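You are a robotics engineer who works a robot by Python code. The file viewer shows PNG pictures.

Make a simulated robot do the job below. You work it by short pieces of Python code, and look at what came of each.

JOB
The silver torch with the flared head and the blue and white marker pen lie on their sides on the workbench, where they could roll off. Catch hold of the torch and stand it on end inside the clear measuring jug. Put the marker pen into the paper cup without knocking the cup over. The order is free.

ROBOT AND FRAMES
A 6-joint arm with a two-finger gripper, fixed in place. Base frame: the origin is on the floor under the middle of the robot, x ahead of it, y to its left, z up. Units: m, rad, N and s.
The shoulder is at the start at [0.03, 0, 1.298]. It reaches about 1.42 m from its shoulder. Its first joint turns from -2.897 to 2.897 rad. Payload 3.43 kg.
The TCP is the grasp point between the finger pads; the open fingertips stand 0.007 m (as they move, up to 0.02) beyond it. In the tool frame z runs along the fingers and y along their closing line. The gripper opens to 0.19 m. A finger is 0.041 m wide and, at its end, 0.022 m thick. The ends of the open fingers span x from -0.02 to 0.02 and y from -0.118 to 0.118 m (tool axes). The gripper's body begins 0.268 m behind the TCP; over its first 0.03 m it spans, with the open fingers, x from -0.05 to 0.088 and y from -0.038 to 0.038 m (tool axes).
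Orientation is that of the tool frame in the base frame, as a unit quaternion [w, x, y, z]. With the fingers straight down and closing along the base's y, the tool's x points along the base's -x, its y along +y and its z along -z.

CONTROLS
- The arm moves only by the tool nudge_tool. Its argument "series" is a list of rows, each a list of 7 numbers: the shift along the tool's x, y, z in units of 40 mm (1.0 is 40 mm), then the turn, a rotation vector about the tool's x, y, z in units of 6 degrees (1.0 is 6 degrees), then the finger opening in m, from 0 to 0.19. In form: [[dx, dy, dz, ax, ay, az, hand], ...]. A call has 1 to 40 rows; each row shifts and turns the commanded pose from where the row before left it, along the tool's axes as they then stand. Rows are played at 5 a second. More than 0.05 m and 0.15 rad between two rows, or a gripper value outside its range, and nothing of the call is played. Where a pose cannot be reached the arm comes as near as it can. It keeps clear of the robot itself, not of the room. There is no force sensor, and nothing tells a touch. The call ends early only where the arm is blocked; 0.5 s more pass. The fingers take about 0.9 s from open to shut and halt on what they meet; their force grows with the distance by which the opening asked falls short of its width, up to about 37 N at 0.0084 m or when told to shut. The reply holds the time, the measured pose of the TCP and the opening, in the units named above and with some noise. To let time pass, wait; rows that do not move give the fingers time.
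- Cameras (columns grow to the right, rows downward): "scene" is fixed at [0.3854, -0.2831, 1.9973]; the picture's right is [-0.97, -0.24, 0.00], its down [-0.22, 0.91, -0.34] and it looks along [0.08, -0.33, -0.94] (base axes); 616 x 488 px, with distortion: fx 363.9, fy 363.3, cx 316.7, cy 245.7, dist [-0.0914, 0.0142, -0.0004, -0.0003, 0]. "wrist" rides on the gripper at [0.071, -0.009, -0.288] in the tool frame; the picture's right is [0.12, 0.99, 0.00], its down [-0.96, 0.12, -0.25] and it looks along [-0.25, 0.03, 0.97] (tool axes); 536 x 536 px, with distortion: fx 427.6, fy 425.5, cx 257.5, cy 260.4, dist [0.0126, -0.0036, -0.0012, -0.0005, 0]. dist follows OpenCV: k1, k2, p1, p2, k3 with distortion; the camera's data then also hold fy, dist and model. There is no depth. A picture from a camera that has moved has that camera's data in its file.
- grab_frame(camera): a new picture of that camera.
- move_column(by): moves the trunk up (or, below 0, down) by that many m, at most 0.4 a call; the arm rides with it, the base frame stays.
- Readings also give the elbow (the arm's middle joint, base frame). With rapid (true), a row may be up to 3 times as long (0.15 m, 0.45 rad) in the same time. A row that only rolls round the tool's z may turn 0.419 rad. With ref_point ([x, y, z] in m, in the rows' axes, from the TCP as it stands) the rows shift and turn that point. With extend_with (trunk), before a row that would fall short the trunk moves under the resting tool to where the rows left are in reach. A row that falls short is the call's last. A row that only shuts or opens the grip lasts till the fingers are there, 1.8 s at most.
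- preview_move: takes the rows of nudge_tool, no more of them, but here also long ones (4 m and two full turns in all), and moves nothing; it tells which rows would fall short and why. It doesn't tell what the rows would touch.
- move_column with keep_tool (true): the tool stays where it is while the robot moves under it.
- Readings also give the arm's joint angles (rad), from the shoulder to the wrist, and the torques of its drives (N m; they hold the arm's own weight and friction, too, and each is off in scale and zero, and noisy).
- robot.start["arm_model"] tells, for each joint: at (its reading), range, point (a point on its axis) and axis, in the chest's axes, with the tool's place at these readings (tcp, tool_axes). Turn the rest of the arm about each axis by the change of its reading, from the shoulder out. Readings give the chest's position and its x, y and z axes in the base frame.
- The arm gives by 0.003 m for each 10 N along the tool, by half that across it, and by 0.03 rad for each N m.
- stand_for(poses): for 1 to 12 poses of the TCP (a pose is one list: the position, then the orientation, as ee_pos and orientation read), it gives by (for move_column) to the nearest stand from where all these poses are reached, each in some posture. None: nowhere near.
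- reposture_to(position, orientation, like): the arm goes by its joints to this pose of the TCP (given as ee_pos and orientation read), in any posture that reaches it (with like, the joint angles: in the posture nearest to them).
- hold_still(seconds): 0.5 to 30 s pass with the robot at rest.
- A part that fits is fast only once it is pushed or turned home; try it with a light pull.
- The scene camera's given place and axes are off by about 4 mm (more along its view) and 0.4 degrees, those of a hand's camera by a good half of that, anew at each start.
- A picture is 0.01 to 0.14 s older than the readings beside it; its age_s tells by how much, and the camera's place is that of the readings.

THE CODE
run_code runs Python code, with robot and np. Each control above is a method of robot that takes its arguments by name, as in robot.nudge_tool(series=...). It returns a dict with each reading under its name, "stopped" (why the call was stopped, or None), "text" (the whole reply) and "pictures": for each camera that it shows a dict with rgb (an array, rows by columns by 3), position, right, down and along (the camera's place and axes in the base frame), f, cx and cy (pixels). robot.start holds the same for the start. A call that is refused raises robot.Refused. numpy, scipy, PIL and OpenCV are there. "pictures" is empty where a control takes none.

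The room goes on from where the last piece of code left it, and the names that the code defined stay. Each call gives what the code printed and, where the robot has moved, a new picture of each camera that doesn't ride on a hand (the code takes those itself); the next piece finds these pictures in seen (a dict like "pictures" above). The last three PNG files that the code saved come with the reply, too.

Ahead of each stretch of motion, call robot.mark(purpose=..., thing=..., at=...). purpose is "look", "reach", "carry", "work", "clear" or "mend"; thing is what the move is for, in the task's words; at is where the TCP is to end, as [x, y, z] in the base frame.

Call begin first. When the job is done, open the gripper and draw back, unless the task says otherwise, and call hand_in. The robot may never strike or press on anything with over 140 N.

Request:
begin()

```text
The code runs in /workdir/runs/start0.
time_s: 0.0
ee_pos: [0.5564, -0.1434, 1.2912]
orientation: [0.0, -0.001, 1.0, 0.0]
gripper_width: 0.1902
joint angles: [0.267, 0.164, 0.0, 1.854, 0.0, 1.124, -0.267]
joint torques: [-1.99, -18.75, 0.98, -21.48, 0.37, 0.16, -0.1]
elbow: [0.1638, -0.036, 1.8541]
trunk travel left (down, up): [-0.275, 0.165]
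chest position: [0.0013, 0.0004, 1.2958]
chest axes: [[1.0, 0.0, -0.0006], [0.0, 1.0, 0.0], [0.0006, 0.0, 1.0]]
at 0 s; pictures: scene
```

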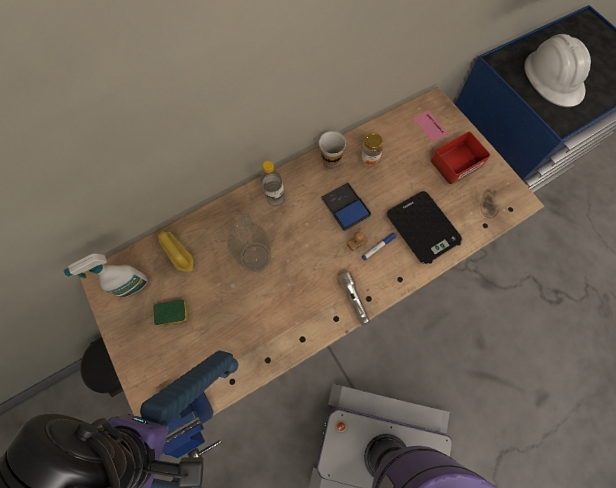

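```python
import numpy as np, cv2, json
from PIL import Image
st=robot.start
for k,v in st.items():
    if k not in('pictures',): print(k, v)
for k,p in st['pictures'].items():
    print(k,{a:b for a,b in p.items() if a!='rgb'})
im=st['pictures']['scene']['rgb']
Image.fromarray(im).resize((1848,1464),Image.LANCZOS).save('s0.png')
Image.fromarray(im[110:340,210:440]).resize((1380,1380),Image.BICUBIC).save('s0c.png')
w=robot.grab_frame(camera='wrist')
print(w['text'])
p=w['pictures']['wrist']
print({a:b for a,b in p.items() if a!='rgb'})
Image.fromarray(p['rgb']).resize((1072,1072),Image.LANCZOS).save('w0.png')
```

```text
stopped None
text time_s: 0.0
ee_pos: [0.5564, -0.1434, 1.2912]
orientation: [0.0, -0.001, 1.0, 0.0]
gripper_width: 0.1902
joint angles: [0.267, 0.164, 0.0, 1.854, 0.0, 1.124, -0.267]
joint torques: [-1.99, -18.75, 0.98, -21.48, 0.37, 0.16, -0.1]
elbow: [0.1638, -0.036, 1.8541]
trunk travel left (down, up): [-0.275, 0.165]
chest position: [0.0013, 0.0004, 1.2958]
chest axes: [[1.0, 0.0, -0.0006], [0.0, 1.0, 0.0], [0.0006, 0.0, 1.0]]
time_s 0.0
ee_pos [0.5564, -0.1434, 1.2912]
orientation [0.0, -0.001, 1.0, 0.0]
gripper_width 0.1902
joint angles [0.267, 0.164, 0.0, 1.854, 0.0, 1.124, -0.267]
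joint torques [-1.99, -18.75, 0.98, -21.48, 0.37, 0.16, -0.1]
elbow [0.1638, -0.036, 1.8541]
trunk travel left (down, up) [-0.275, 0.165]
chest position [0.0013, 0.0004, 1.2958]
chest axes [[1.0, 0.0, -0.0006], [0.0, 1.0, 0.0], [0.0006, 0.0, 1.0]]
arm_model {'at': [0.26669, 0.16371, 0.0, 1.85337, 0.00017, 1.12434, -0.26704], 'range': [[-2.86234, 2.86234], [-1.46608, 2.05949], [0.0, 0.0], [0.03491, 2.56563], [-2.86234, 2.86234], [-2.00713, 2.00713], [-3.00197, 3.00197]], 'point': [[0.0294, 0.0, -0.1765], [0.0293, 0.0, 0.0015], [0.0561, -0.0073, 0.1702], [0.1614, -0.0362, 0.5566], [0.2999, -0.074, 0.5379], [0.5544, -0.1435, 0.4118], [0.5544, -0.1435, 0.3418]], 'axis': [[0.0006, 0.0, -1.0], [0.2636, 0.9646, 0.0001], [0.0, 0.0, 0.0], [0.2636, 0.9646, 0.0001], [0.8704, -0.2378, -0.4312], [0.2636, 0.9646, 0.0003], [0.0006, 0.0001, -1.0]], 'slides': [False, False, False, False, False, False, False], 'tcp': [0.5547, -0.1435, -0.0032], 'tool_axes': [[-1.0, -0.0002, -0.0006], [-0.0002, 1.0, 0.0001], [0.0006, 0.0001, -1.0]]}
scene {'position': array([ 0.3854, -0.2831,  1.9973]), 'right': array([-0.9716, -0.2364,  0.    ]), 'down': array([-0.2225,  0.9144, -0.3382]), 'along': array([ 0.08  , -0.3287, -0.9411]), 'f': 363.9, 'cx': 316.7, 'cy': 245.7, 'fy': 363.3, 'dist': array([-0.0914,  0.0142, -0.0004, -0.0003,  0.    ]), 'model': 'radial', 'age_s': 0.084}
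wrist {'position': array([ 0.486 , -0.1513,  1.5795]), 'right': array([-0.1188,  0.9929,  0.001 ]), 'down': array([0.9618, 0.1148, 0.2486]), 'along': array([ 0.2469,  0.0305, -0.9686]), 'f': 427.6, 'cx': 257.5, 'cy': 260.4, 'fy': 425.5, 'dist': array([ 0.0126, -0.0036, -0.0012, -0.0005,  0.    ]), 'model': 'radial', 'age_s': 0.015}
taken
{'position': array([ 0.486 , -0.1513,  1.5795]), 'right': array([-0.1188,  0.9929,  0.001 ]), 'down': array([0.9618, 0.1148, 0.2486]), 'along': array([ 0.2469,  0.0305, -0.9686]), 'f': 427.6, 'cx': 257.5, 'cy': 260.4, 'fy': 425.5, 'dist': array([ 0.0126, -0.0036, -0.0012, -0.0005,  0.    ]), 'model': 'radial', 'age_s': 0.015}
at 0 s; pictures: s0.png, s0c.png, w0.png
```

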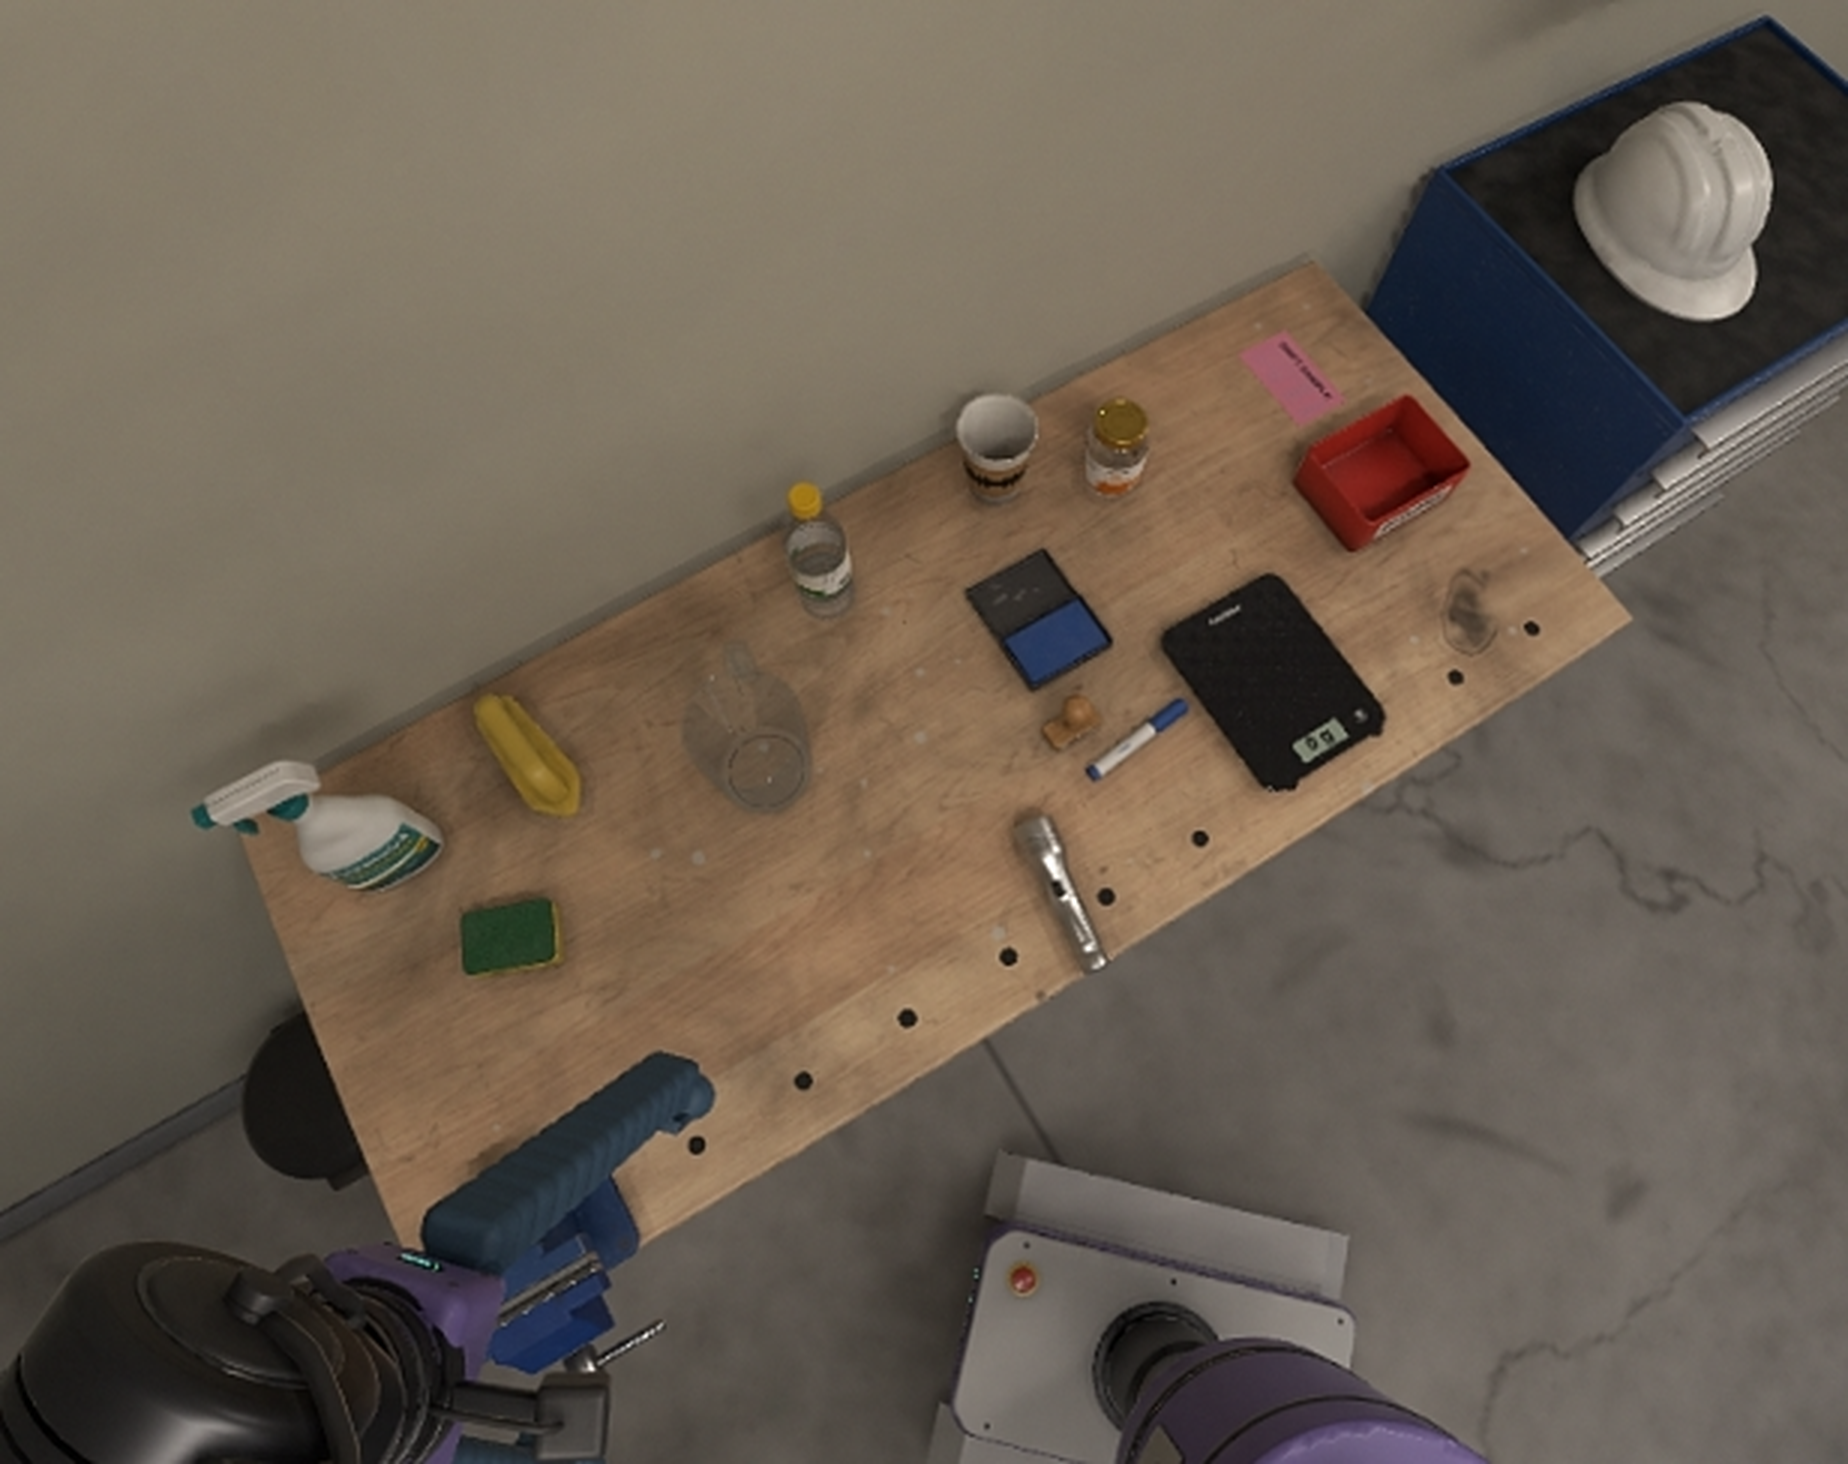

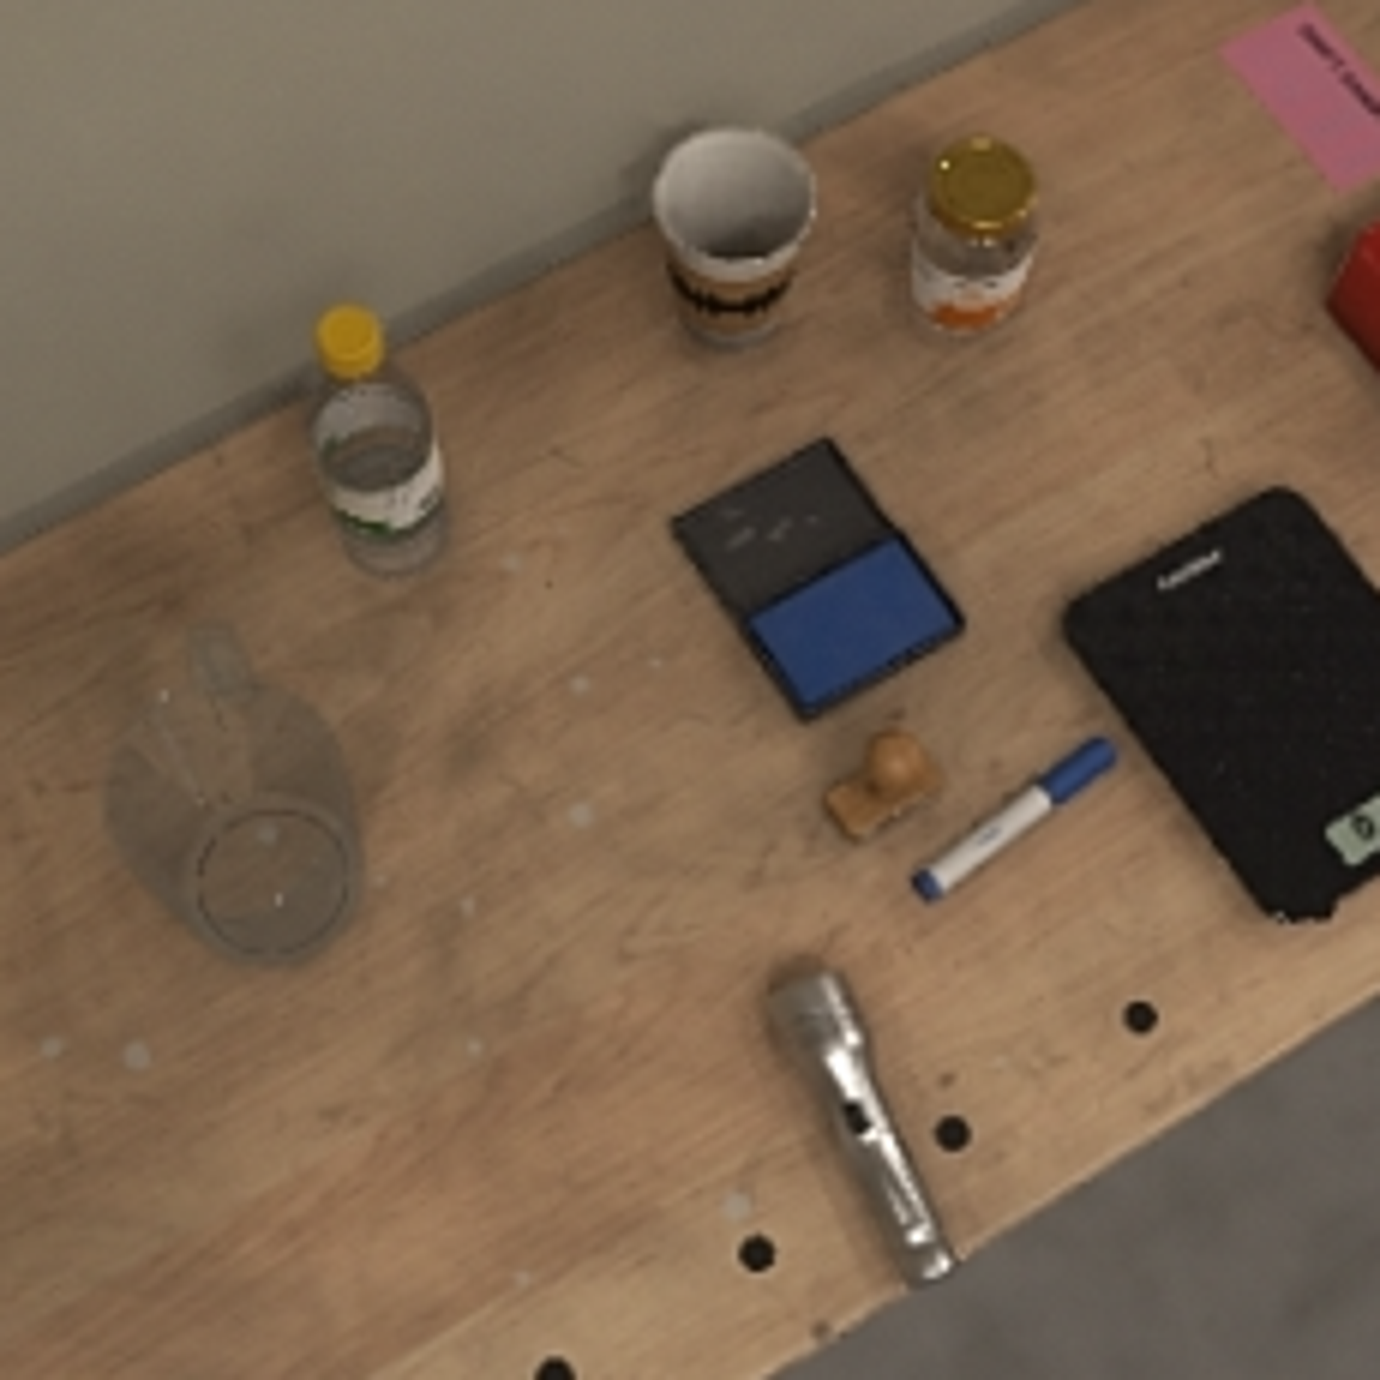

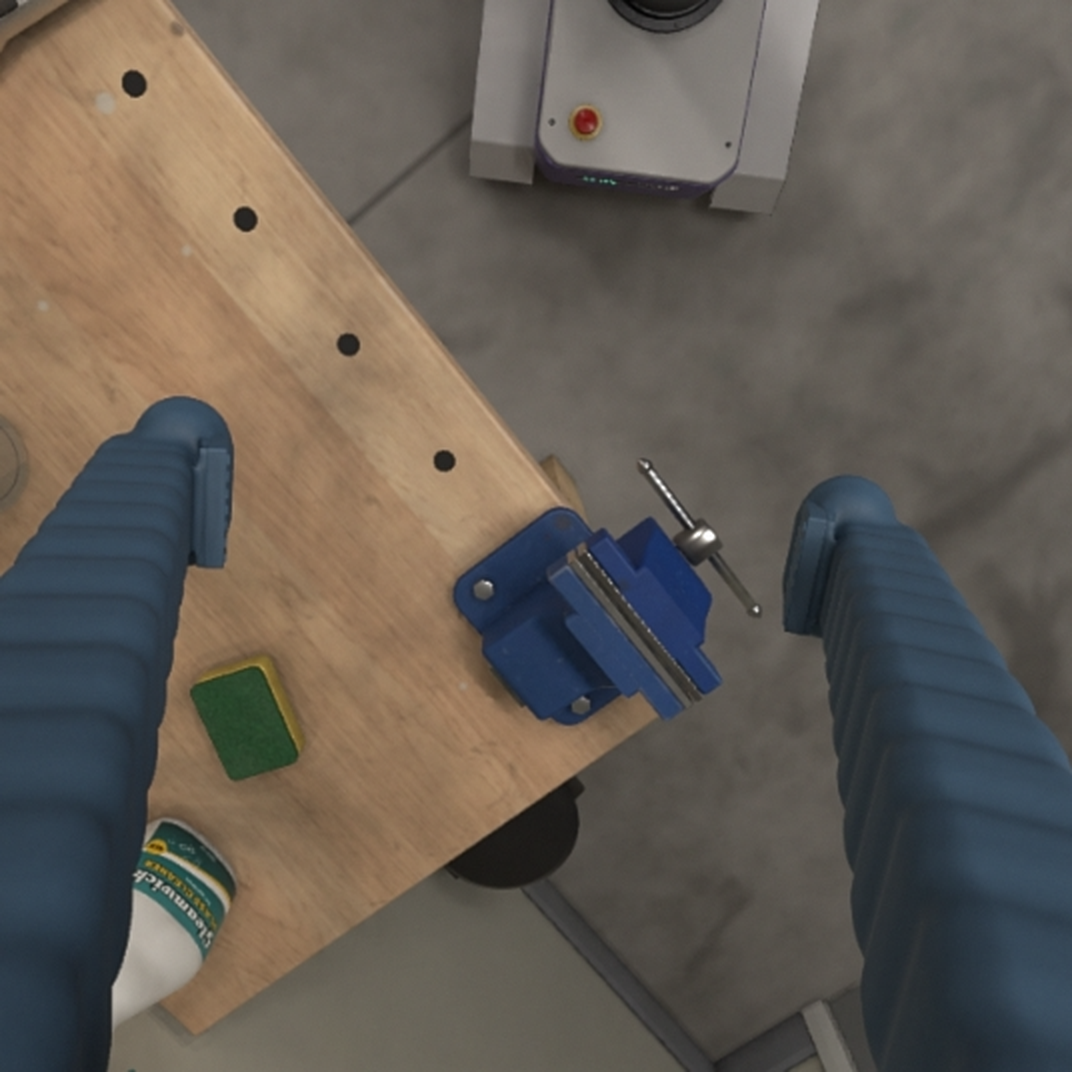

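```python
from scipy.spatial.transform import Rotation as Rot
from scipy.optimize import least_squares
S0=st['pictures']['scene']; W0=w['pictures']['wrist']
def Kof(c): return np.array([[c['f'],0,c['cx']],[0,c['fy'],c['cy']],[0,0,1.]])
def Rof(c): return np.array([c['right'],c['down'],c['along']],float)
def ray(c,u,v):
    n=cv2.undistortPoints(np.array([[[u,v]]],float),Kof(c),np.array(c['dist'],float))[0,0]
    d=Rof(c).T@np.array([n[0],n[1],1.]); return np.array(c['position'],float),d/np.linalg.norm(d)
def onz(c,u,v,z):
    o,d=ray(c,u,v); return o+d*(z-o[2])/d[2]
def proj(c,P):
    P=np.atleast_2d(np.array(P,float)); Q=(P-c['position'])@Rof(c).T
    return cv2.projectPoints(Q,np.zeros(3),np.zeros(3),Kof(c),np.array(c['dist'],float))[0][:,0]
def tri(obs):
    A=np.zeros((3,3));b=np.zeros(3);rs=[]
    for c,u,v in obs:
        o,d=ray(c,u,v);M=np.eye(3)-np.outer(d,d);A+=M;b+=M@o;rs.append((o,M))
    p=np.linalg.solve(A,b); return p,[float(np.linalg.norm(M@(p-o))) for o,M in rs]
def blob(c,u,v,r=7):
    g=c['rgb'].astype(float).mean(2); u0,v0=int(round(u)),int(round(v))
    s=g[v0-r:v0+r+1,u0-r:u0+r+1]; wt=np.clip((np.percentile(s,75)+s.min())/2+10-s,0,None); wt=np.minimum(wt,wt.max()*.6)
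    yy,xx=np.mgrid[-r:r+1,-r:r+1]; return u0+(wt*xx).sum()/wt.sum(), v0+(wt*yy).sum()/wt.sum()
hs=[(1008,957),(907,1018),(803,1080),(697,1145)]; hw=[(133,83),(245,218),(348,344),(444,461)]
for a,b in zip(hs,hw):
    a=blob(S0,(a[0]+.5)/3-.5,(a[1]+.5)/3-.5,5); b=blob(W0,(b[0]+.5)/2-.5,(b[1]+.5)/2-.5,9)
    print(a,b,tri([(S0,*a),(W0,*b)]))
def crop(c,u0,v0,u1,v1,s,name,pts=None,gamma=1.0,stretch=False):
    im=c['rgb'][v0:v1,u0:u1].astype(float)
    if stretch:
        lo,hi=np.percentile(im,0.5,axis=(0,1)),np.percentile(im,99.5,axis=(0,1)); im=np.clip((im-lo)/(hi-lo),0,1)*255
    im=(255*(im/255)**gamma).astype(np.uint8)
    im=cv2.resize(im,None,fx=s,fy=s,interpolation=cv2.INTER_CUBIC)
    if pts is not None:
        for p in pts:
            cv2.circle(im,(int(round((p[0]-u0+.5)*s-.5)),int(round((p[1]-v0+.5)*s-.5))),2,(255,0,0),-1)
    Image.fromarray(im).save(name)
# average frames
fr=[robot.grab_frame(camera='scene')['pictures']['scene'] for i in range(8)]
SA=dict(S0); SA['rgb']=np.mean([f['rgb'] for f in fr],0).astype(np.uint8)
crop(SA,215,200,285,280,14,'a.png',stretch=True)
crop(SA,325,220,405,330,12,'b.png')
crop(SA,305,120,365,180,16,'c.png')
```

```text
(np.float64(335.75991655867756), np.float64(318.54173646449004)) (np.float64(66.56349736978214), np.float64(41.393914546303186)) (array([ 0.36461786, -0.45694473,  0.86852546]), [0.003469396150165699, 0.0034693961501656985])
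(np.float64(302.0310240331243), np.float64(339.0619280506466)) (np.float64(122.23901191310442), np.float64(109.18618780658724)) (array([ 0.45084084, -0.37297853,  0.8591051 ]), [0.0033443420097718697, 0.0033443420097718324])
(np.float64(267.37594265661164), np.float64(359.84043903531693)) (np.float64(173.84341841124174), np.float64(171.8674314119109)) (array([ 0.54000394, -0.288473  ,  0.83800295]), [0.003028513483186156, 0.003028513483186481])
(np.float64(231.82269503546098), np.float64(381.2762580209389)) (np.float64(221.69094770679067), np.float64(230.0157855461799)) (array([ 0.63551266, -0.19930744,  0.80550269]), [0.0018260642261186003, 0.0018260642261183288])
at 0 s; pictures: a.png, b.png, c.png
```

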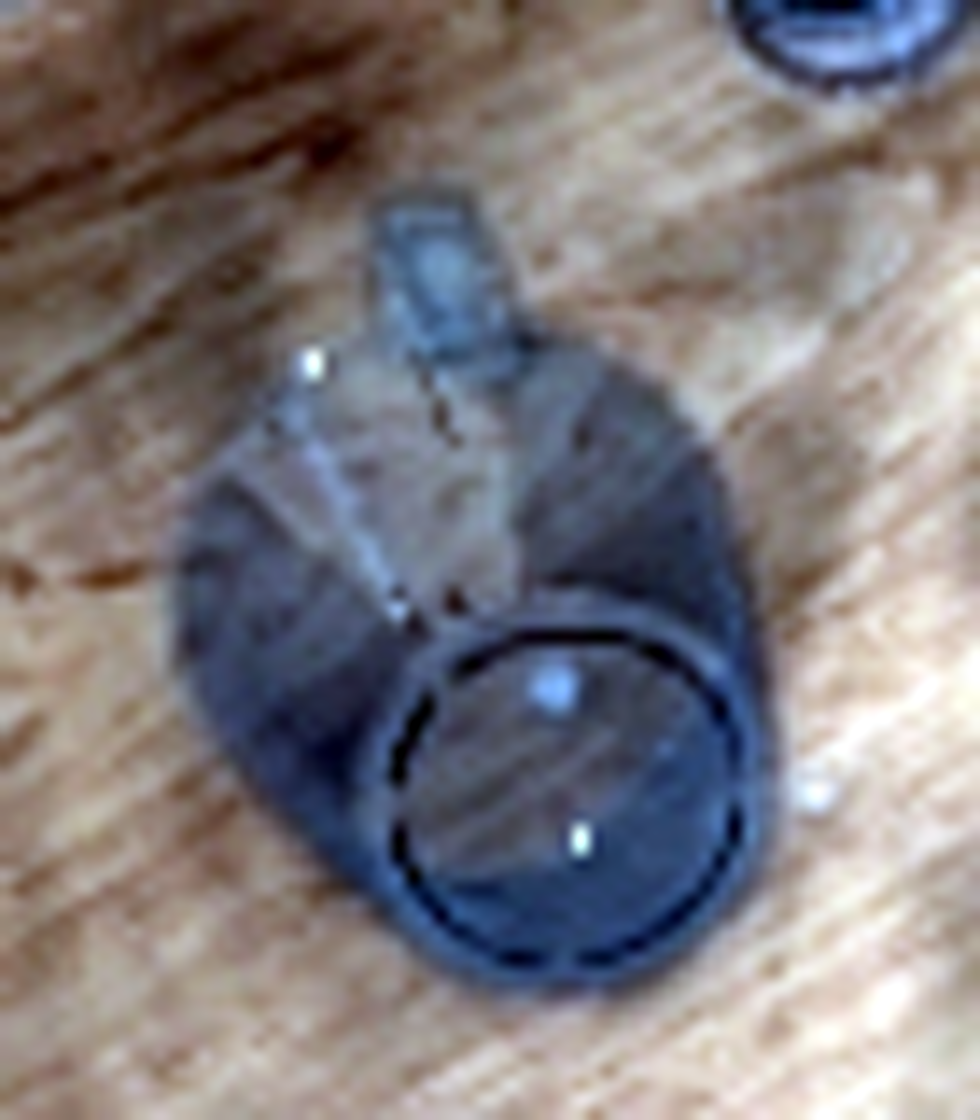

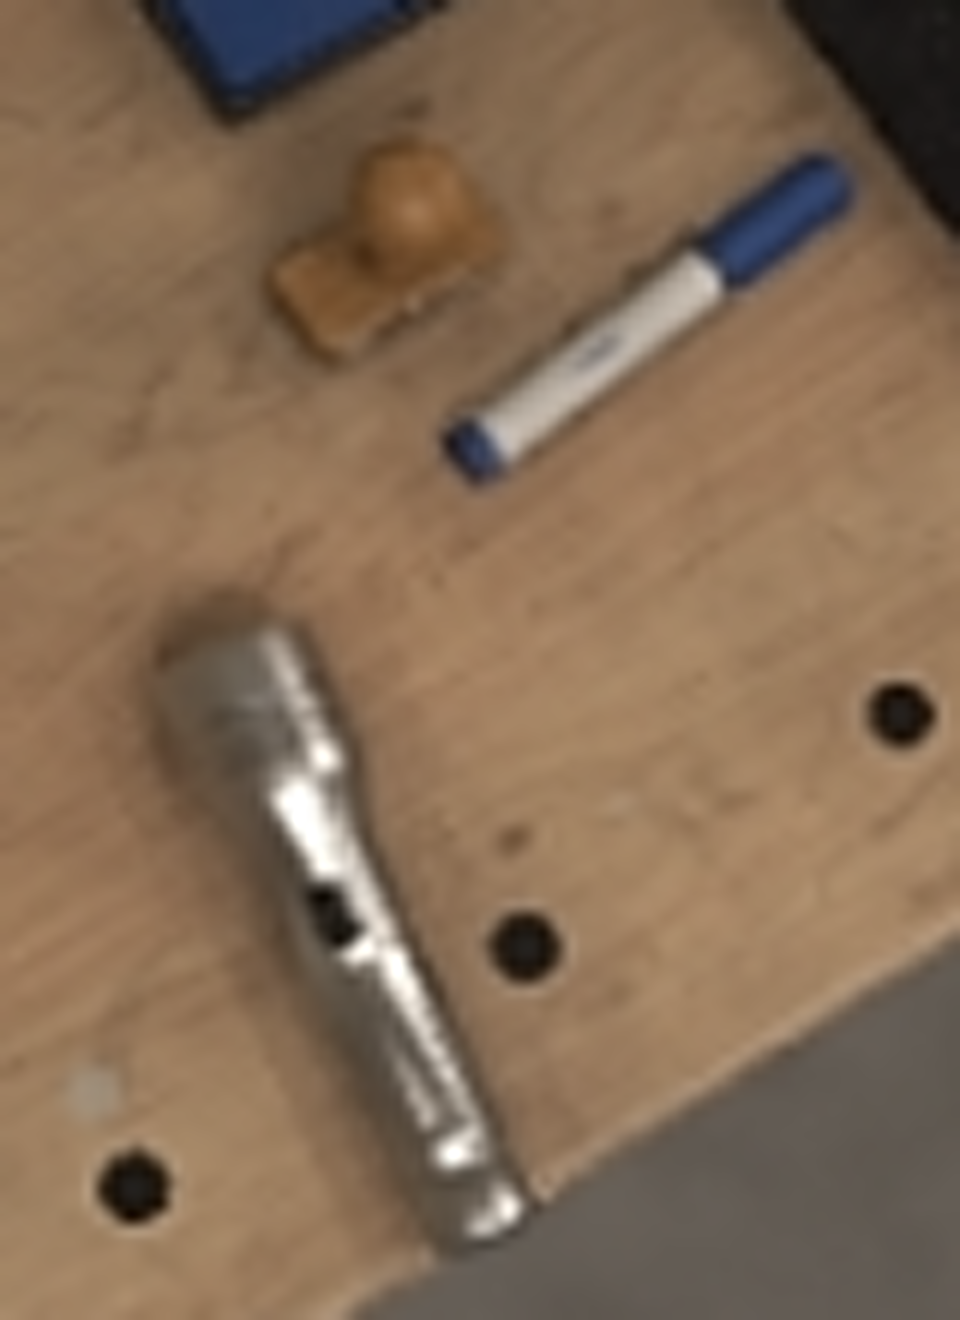

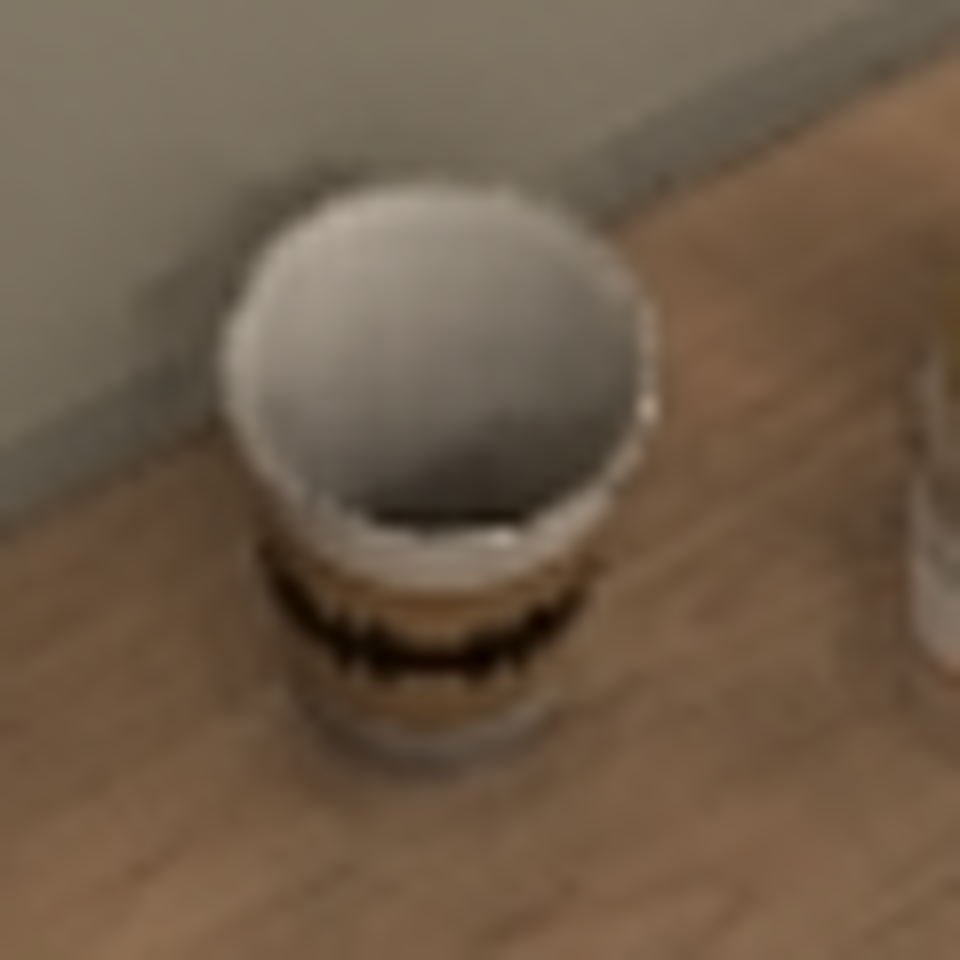

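```python
fr=[robot.grab_frame(camera='wrist')['pictures']['wrist'] for i in range(4)]
WA=dict(W0); WA['rgb']=np.mean([f['rgb'] for f in fr],0).astype(np.uint8)
def adj(c,dp,dr):
    c=dict(c); Rm=Rot.from_rotvec(dr).as_matrix()
    for k in('right','down','along'): c[k]=Rm@np.array(c[k])
    c['position']=np.array(c['position'])+dp; return c
prs=[]
for a,b in zip(hs,hw):
    prs.append((blob(SA,(a[0]+.5)/3-.5,(a[1]+.5)/3-.5,5), blob(WA,(b[0]+.5)/2-.5,(b[1]+.5)/2-.5,9)))
def res(x):
    S=adj(SA,x[1:4],x[4:7]);W=adj(WA,x[7:10],x[10:13]);r=[]
    for a,b in prs: r+=list((proj(S,onz(W,*b,x[0]))[0]-a)/0.2)
    return np.r_[r,x[1:4]/0.004,x[4:7]/0.005,x[7:10]/0.0025,x[10:13]/0.004]
o=least_squares(res,np.r_[0.87,np.zeros(12)]);print(o.x.round(4),o.fun.round(1), np.sqrt(np.linalg.inv(o.jac.T@o.jac)[0,0]))
Z=o.x[0]
def ortho(c,z,x0,x1,y0,y1,res_=0.001):
    xs=np.arange(x0,x1,res_);ys=np.arange(y1,y0,-res_)
    X,Y=np.meshgrid(xs,ys);uv=proj(c,np.c_[X.ravel(),Y.ravel(),np.full(X.size,z)]).reshape(*X.shape,2).astype(np.float32)
    return cv2.remap(c['rgb'],uv[...,0],uv[...,1],cv2.INTER_CUBIC)
im=ortho(SA,Z,-0.4,1.2,-1.4,0.1)
for x in np.arange(-0.4,1.2,.1):
    i=int(round((x+.4)*1000));im[:,i]=im[:,i]//2+100;cv2.putText(im,'%.1f'%x,(i+2,15),0,.5,(255,255,0),1)
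for y in np.arange(-1.3,0.1,.1):
    i=int(round((.1-y)*1000));im[i]=im[i]//2+100;cv2.putText(im,'%.1f'%y,(2,i-2),0,.5,(255,255,0),1)
Image.fromarray(im).save('o.png')
```

```text
[ 8.985e-01 -4.000e-04  3.400e-03  9.000e-04  5.500e-03  8.000e-04
  2.600e-03  2.000e-04 -1.300e-03 -4.000e-04 -1.700e-03 -8.000e-04
 -1.200e-03] [-0.  -0.2  0.2 -0.3 -0.2  0.8  0.1 -0.2 -0.1  0.9  0.2  1.1  0.2  0.5
  0.1 -0.5 -0.1 -0.4 -0.2 -0.3] 0.010137276475677666
at 0 s; pictures: o.png
```

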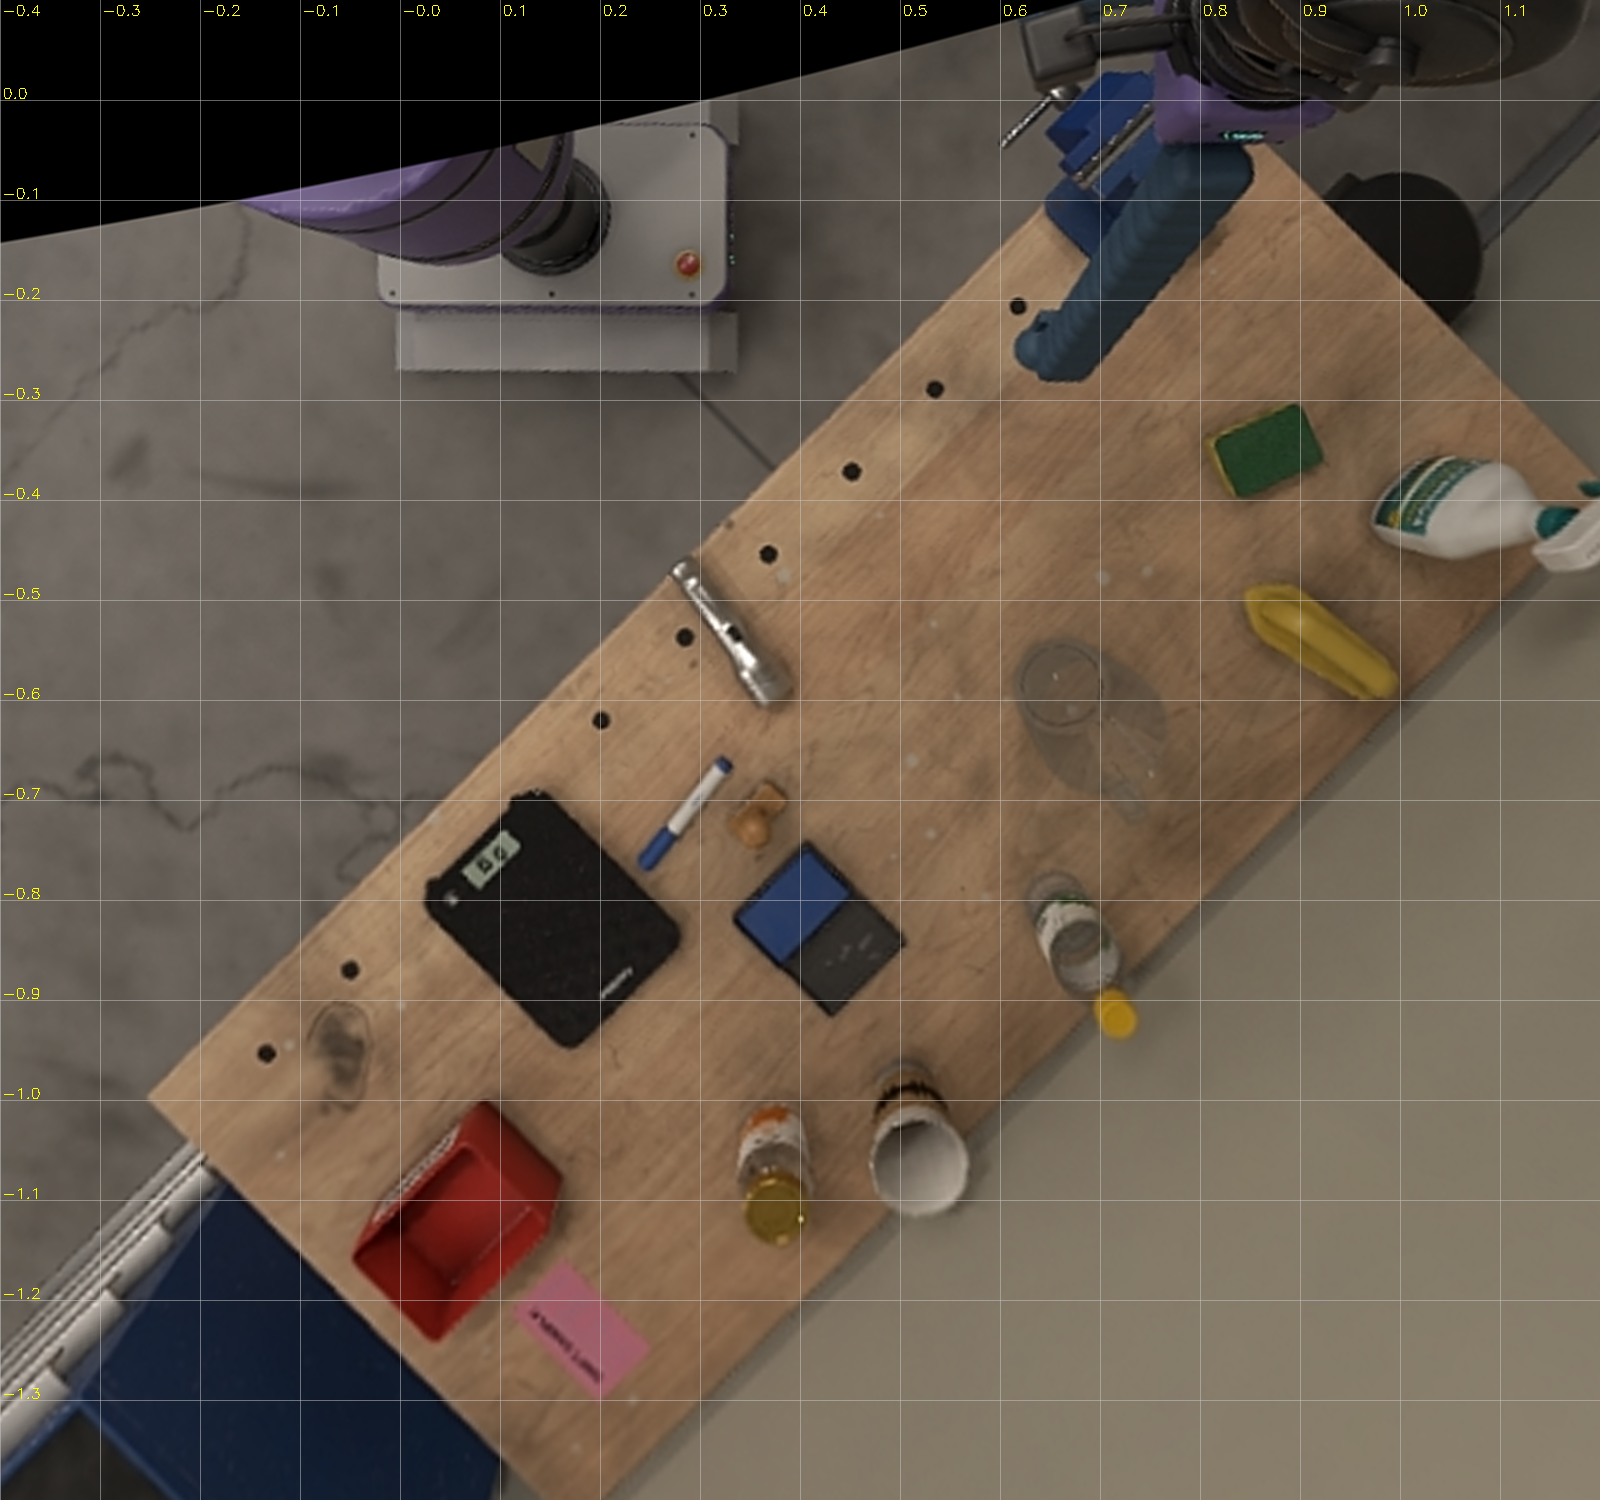

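```python
def c2p(u0,v0,s,pts): return [((x+.5)/s-.5+u0,(y+.5)/s-.5+v0) for x,y in pts]
def fitc(P):
    P=np.array(P)[:,:2];A=np.c_[2*P,np.ones(len(P))];s=np.linalg.lstsq(A,(P**2).sum(1),rcond=None)[0]
    r=np.sqrt(s[2]+s[0]**2+s[1]**2);return s[:2].round(4),round(r,4),(np.linalg.norm(P-s[:2],axis=1)-r).std().round(4)
jb=c2p(215,200,14,[(397,770),(420,710),(480,655),(560,633),(640,645),(715,705),(737,770),(733,835),(690,915),(610,960),(510,958),(440,910),(403,840)])
jr=c2p(215,200,14,[(168,620),(180,520),(215,462),(285,385),(530,332),(620,357),(700,425),(728,490),(680,760),(560,862),(440,875)])
print('jug base',fitc([onz(SA,*p,Z+.004) for p in jb]))
for h in(.10,.11,.12,.13,.14,.15,.16): print(h,fitc([onz(SA,*p,Z+h) for p in jr]))
cr=c2p(305,120,16,[(222,365),(245,275),(330,200),(440,182),(550,210),(630,280),(660,380),(630,465),(520,545),(420,550),(310,510),(245,440)])
cb=c2p(305,120,16,[(300,690),(335,735),(390,765),(450,770),(510,750),(555,710)])
print('cup base',fitc([onz(SA,*p,Z) for p in cb]))
for h in(.09,.10,.11,.12,.13): print(h,fitc([onz(SA,*p,Z+h) for p in cr]))
for n,p,h in(('tail',(495,1240),.014),('head',(215,625),.02),('sw',(333,915),.03),('mt',(458,462),.009),('mc',(845,172),.009)):
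    print(n,onz(SA,*c2p(325,220,12,[p])[0],Z+h))
crop(WA,30,180,150,310,8,'a.png',gamma=.7)
crop(WA,370,220,490,350,8,'b.png',gamma=.7)
crop(SA,135,340,255,440,9,'c.png',gamma=.6)
```

```text
jug base (array([ 0.6599, -0.5842]), np.float64(0.0396), np.float64(0.0008))
0.1 (array([ 0.6713, -0.5947]), np.float64(0.0619), np.float64(0.0009))
0.11 (array([ 0.6685, -0.5916]), np.float64(0.0613), np.float64(0.0009))
0.12 (array([ 0.6656, -0.5885]), np.float64(0.0607), np.float64(0.0009))
0.13 (array([ 0.6627, -0.5853]), np.float64(0.0601), np.float64(0.0009))
0.14 (array([ 0.6599, -0.5822]), np.float64(0.0594), np.float64(0.0009))
0.15 (array([ 0.657 , -0.5791]), np.float64(0.0588), np.float64(0.0009))
0.16 (array([ 0.6541, -0.576 ]), np.float64(0.0582), np.float64(0.0009))
cup base (array([ 0.5039, -0.9909]), np.float64(0.0308), np.float64(0.0001))
0.09 (array([ 0.5078, -1.0014]), np.float64(0.0457), np.float64(0.0007))
0.1 (array([ 0.5066, -0.9943]), np.float64(0.0453), np.float64(0.0007))
0.11 (array([ 0.5054, -0.9872]), np.float64(0.0448), np.float64(0.0007))
0.12 (array([ 0.5042, -0.98  ]), np.float64(0.0444), np.float64(0.0007))
0.13 (array([ 0.5029, -0.9729]), np.float64(0.0439), np.float64(0.0007))
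tail [ 0.27894722 -0.46008375  0.91254153]
head [ 0.38010046 -0.59616784  0.91854153]
sw [ 0.33555887 -0.52700957  0.92854153]
mt [ 0.32748768 -0.65777121  0.90754153]
mc [ 0.24172188 -0.76309131  0.90754153]
at 0 s; pictures: a.png, b.png, c.png
```

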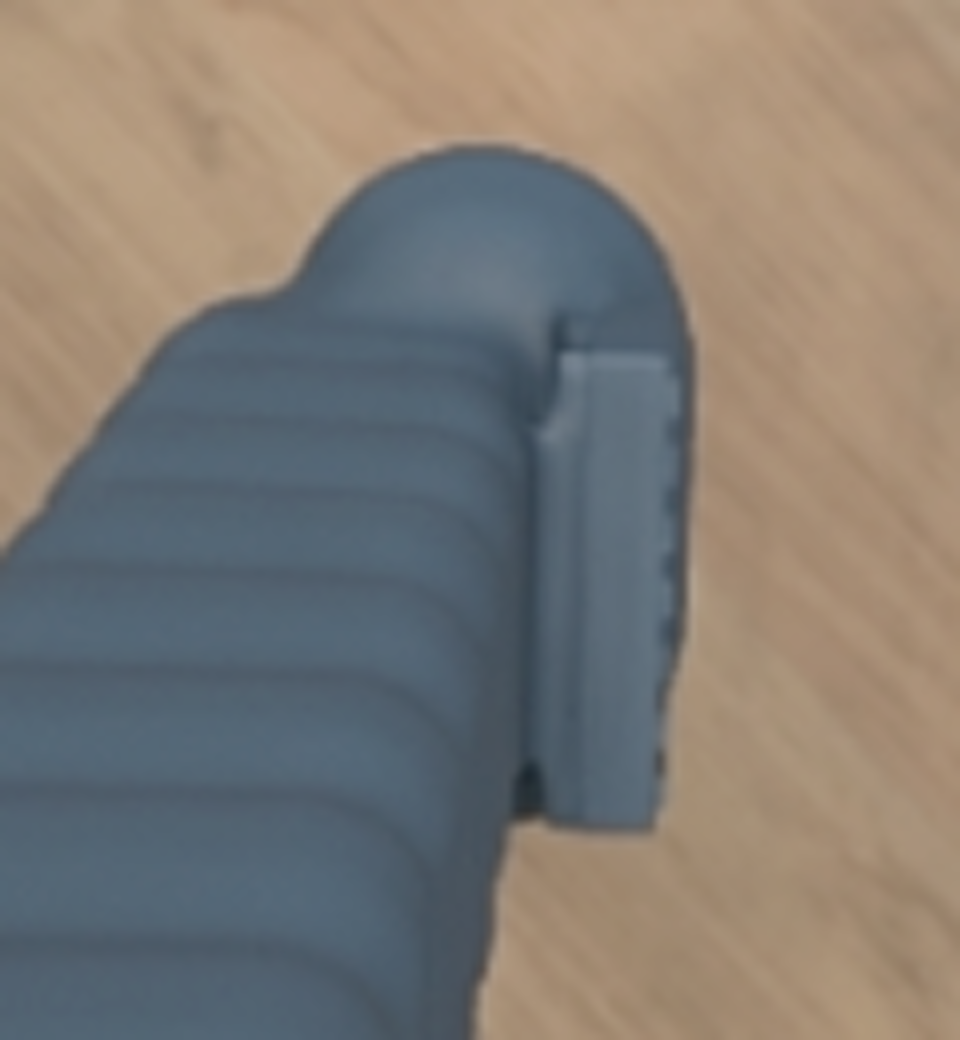

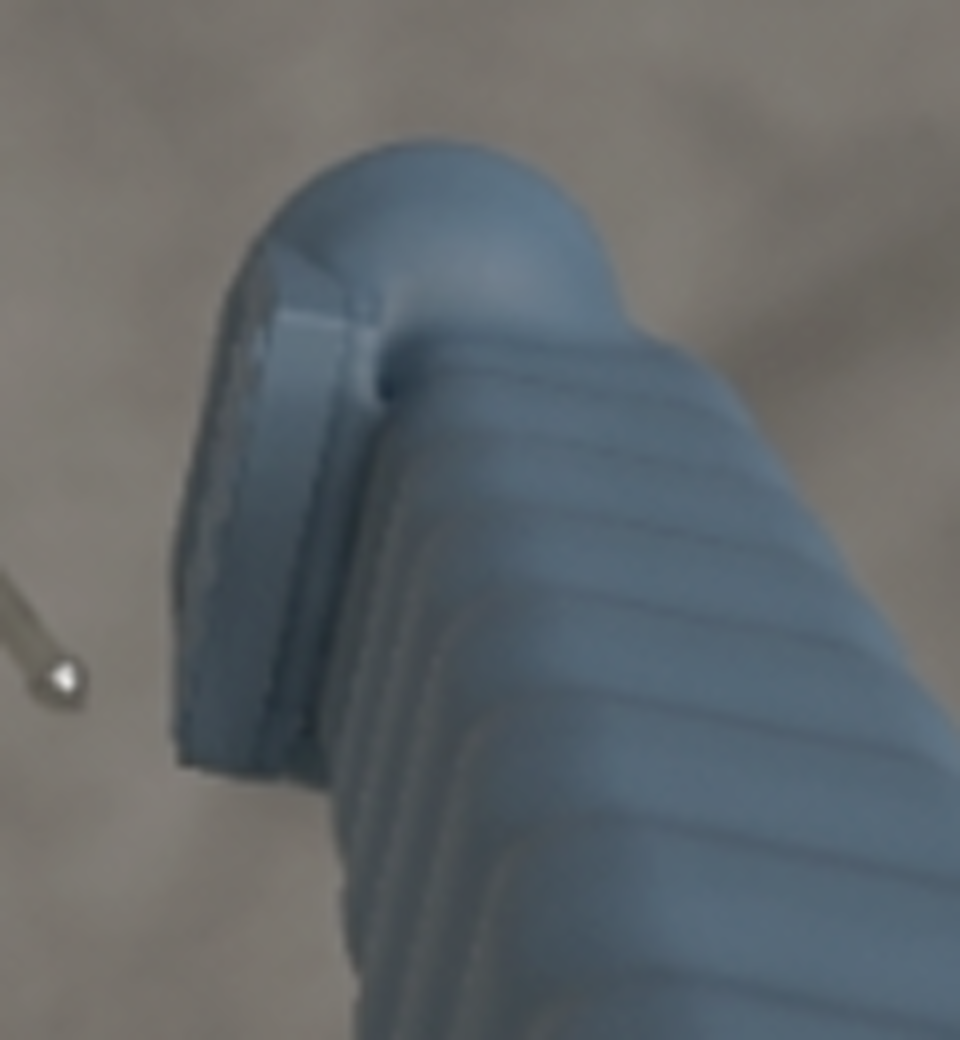

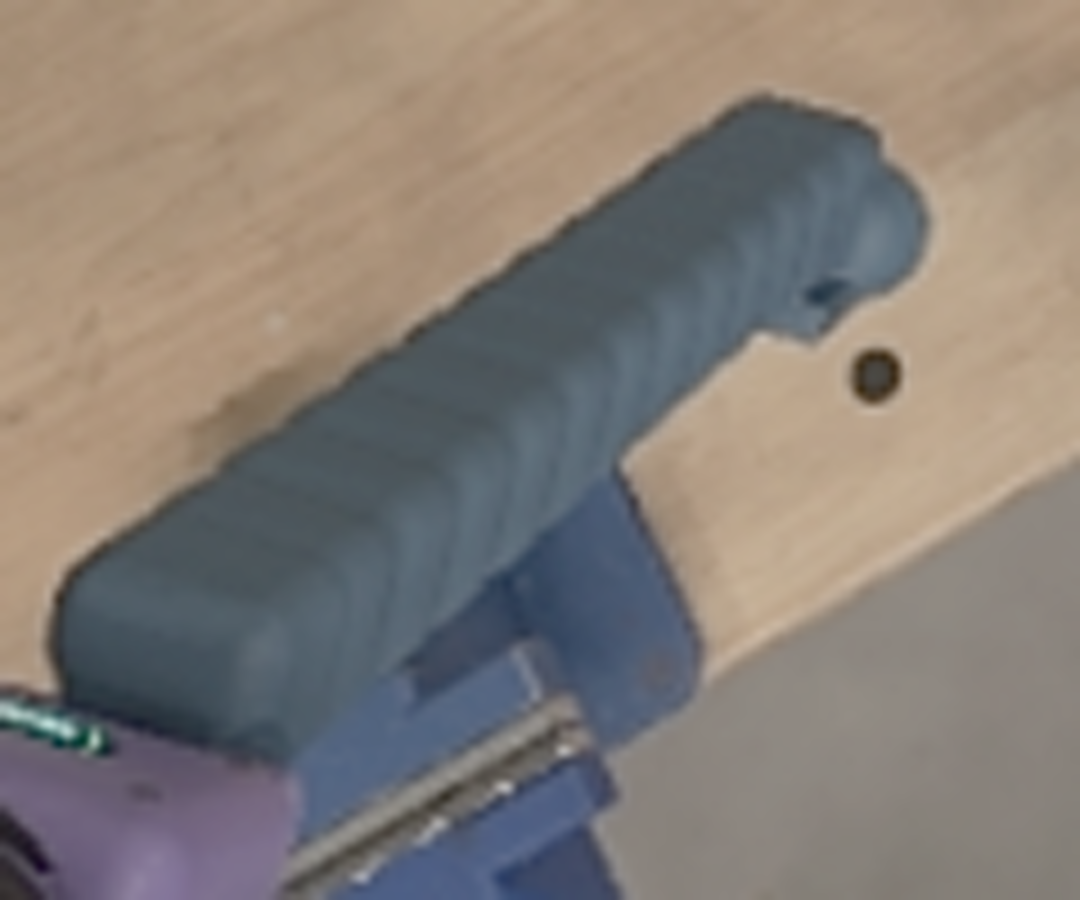

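```python
def q2R(q): return Rot.from_quat([q[1],q[2],q[3],q[0]]).as_matrix()
def R2q(R):
    q=Rot.from_matrix(R).as_quat(); return [float(q[3]),float(q[0]),float(q[1]),float(q[2])]
p0=np.array(st['ee_pos']);R0=q2R(st['orientation'])
def onplane_tool(c,p,R,uv,ax,val):
    o,d=ray(c,*uv);o=R.T@(o-p);d=R.T@d;return o+d*(val-o[ax])/d[ax]
for pt in [(672,357),(655,828),(693,350),(685,620)]: print('L',onplane_tool(WA,p0,R0,c2p(30,180,8,[pt])[0],1,-.095).round(4))
for pt in [(275,315),(180,765),(268,240),(172,570),(225,300)]: print('R',onplane_tool(WA,p0,R0,c2p(370,220,8,[pt])[0],1,.095).round(4))
print(onplane_tool(WA,p0,R0,c2p(30,180,8,[(480,143)])[0],1,-.107).round(4),onplane_tool(WA,p0,R0,c2p(370,220,8,[(430,140)])[0],1,.107).round(4))
# arm model
am=st['arm_model']; A_at=np.array(am['at']);A_pt=np.array(am['point']);A_ax=np.array(am['axis']);A_rg=np.array(am['range'])
def fk(q,chest=np.array(st['chest position']),full=False):
    R=np.eye(3);t=np.zeros(3);pts=[]
    for i in range(7):
        pts.append(R@A_pt[i]+t+chest)
        if i==2: continue
        Ri=Rot.from_rotvec(A_ax[i]/np.linalg.norm(A_ax[i])*(q[i]-A_at[i])).as_matrix()
        t=R@(A_pt[i]-Ri@A_pt[i])+t;R=R@Ri
    P=R@np.array(am['tcp'])+t+chest;RR=R@np.array(am['tool_axes']).T
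    return (P,RR,np.array(pts)) if full else (P,RR)
def ik(p,R,q0,chest=np.array(st['chest position'])):
    idx=[0,1,3,4,5,6]
    def f(x):
        q=np.zeros(7);q[idx]=x;P,RR=fk(q,chest);return np.r_[P-p,.3*Rot.from_matrix(RR@R.T).as_rotvec()]
    o=least_squares(f,np.array(q0)[idx],method='lm');q=np.zeros(7);q[idx]=o.x
    ok=np.linalg.norm(o.fun)<1e-3 and np.all(q>=A_rg[:,0]-1e-9) and np.all(q<=A_rg[:,1]+1e-9)
    return q,ok
def tilt(az,el,up=False):
    # fingers point along azimuth az (deg), el deg below the horizontal; closing line level; camera below unless up
    a,e=np.radians([az,el]);h=np.array([np.cos(a),np.sin(a),0]);z=np.cos(e)*h-np.sin(e)*np.array([0,0,1.]);x=-np.sin(e)*h-np.cos(e)*np.array([0,0,1.])
    if up:x=-x
    return np.c_[x,np.cross(z,x),z]
print(fk(A_at))
qs=np.array(st['joint angles'])
for el in(40,45,50,55,60):
  for dz in (0,.16):
    ch=np.array(st['chest position'])+[0,0,dz]
    q,ok=ik(np.array([.293,-.479,.92]),tilt(-53.4,el),qs,ch);print('torch',el,dz,q.round(2),ok,fk(q,ch,True)[2][[3,5]].round(2).tolist())
```

```text
L [ 0.0134 -0.095  -0.0125]
L [-0.0271 -0.095  -0.0128]
L [ 0.0131 -0.095  -0.0071]
L [-0.0103 -0.095  -0.0067]
R [ 0.0137  0.095  -0.0187]
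R [-0.0258  0.095  -0.0187]
R [ 0.0189  0.095  -0.0139]
R [-0.012   0.095  -0.0077]
R [ 0.0121  0.095  -0.007 ]
[ 0.0305 -0.107  -0.0225] [ 0.0285  0.107  -0.0124]
(array([ 0.556 , -0.1431,  1.2926]), array([[-1.e+00, -2.e-04,  6.e-04],
       [-2.e-04,  1.e+00,  1.e-04],
       [-6.e-04,  1.e-04, -1.e+00]]))
torch 40 0 [ 1.26  1.13  0.    2.88 -0.25 -1.71 -0.25] False [[0.2, -0.51, 1.5], [0.1, -0.22, 1.19]]
torch 40 0.16 [ 1.26  1.49  0.    2.65 -0.26 -1.83 -0.28] False [[0.21, -0.54, 1.46], [0.1, -0.22, 1.19]]
torch 45 0 [ 1.23  0.99  0.    2.85 -0.21 -1.47 -0.19] False [[0.2, -0.47, 1.57], [0.12, -0.24, 1.21]]
torch 45 0.16 [ 1.23  1.39  0.    2.65 -0.21 -1.66 -0.23] False [[0.22, -0.54, 1.51], [0.12, -0.24, 1.21]]
torch 50 0 [ 1.2   0.87  0.    2.81 -0.18 -1.22 -0.14] False [[0.2, -0.43, 1.63], [0.13, -0.26, 1.24]]
torch 50 0.16 [ 1.2   1.29  0.    2.65 -0.17 -1.48 -0.19] False [[0.23, -0.52, 1.57], [0.13, -0.26, 1.24]]
torch 55 0 [ 1.17  0.77  0.    2.75 -0.17 -0.98 -0.11] False [[0.2, -0.39, 1.68], [0.15, -0.29, 1.26]]
torch 55 0.16 [ 1.18  1.2   0.    2.62 -0.14 -1.28 -0.16] False [[0.24, -0.5, 1.62], [0.15, -0.29, 1.26]]
torch 60 0 [ 1.15  0.69  0.    2.68 -0.16 -0.75 -0.08] False [[0.19, -0.36, 1.71], [0.17, -0.31, 1.28]]
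torch 60 0.16 [ 1.15  1.11  0.    2.58 -0.12 -1.07 -0.13] False [[0.25, -0.49, 1.67], [0.17, -0.31, 1.28]]
at 0 s; pictures: none, as the robot has not moved
```

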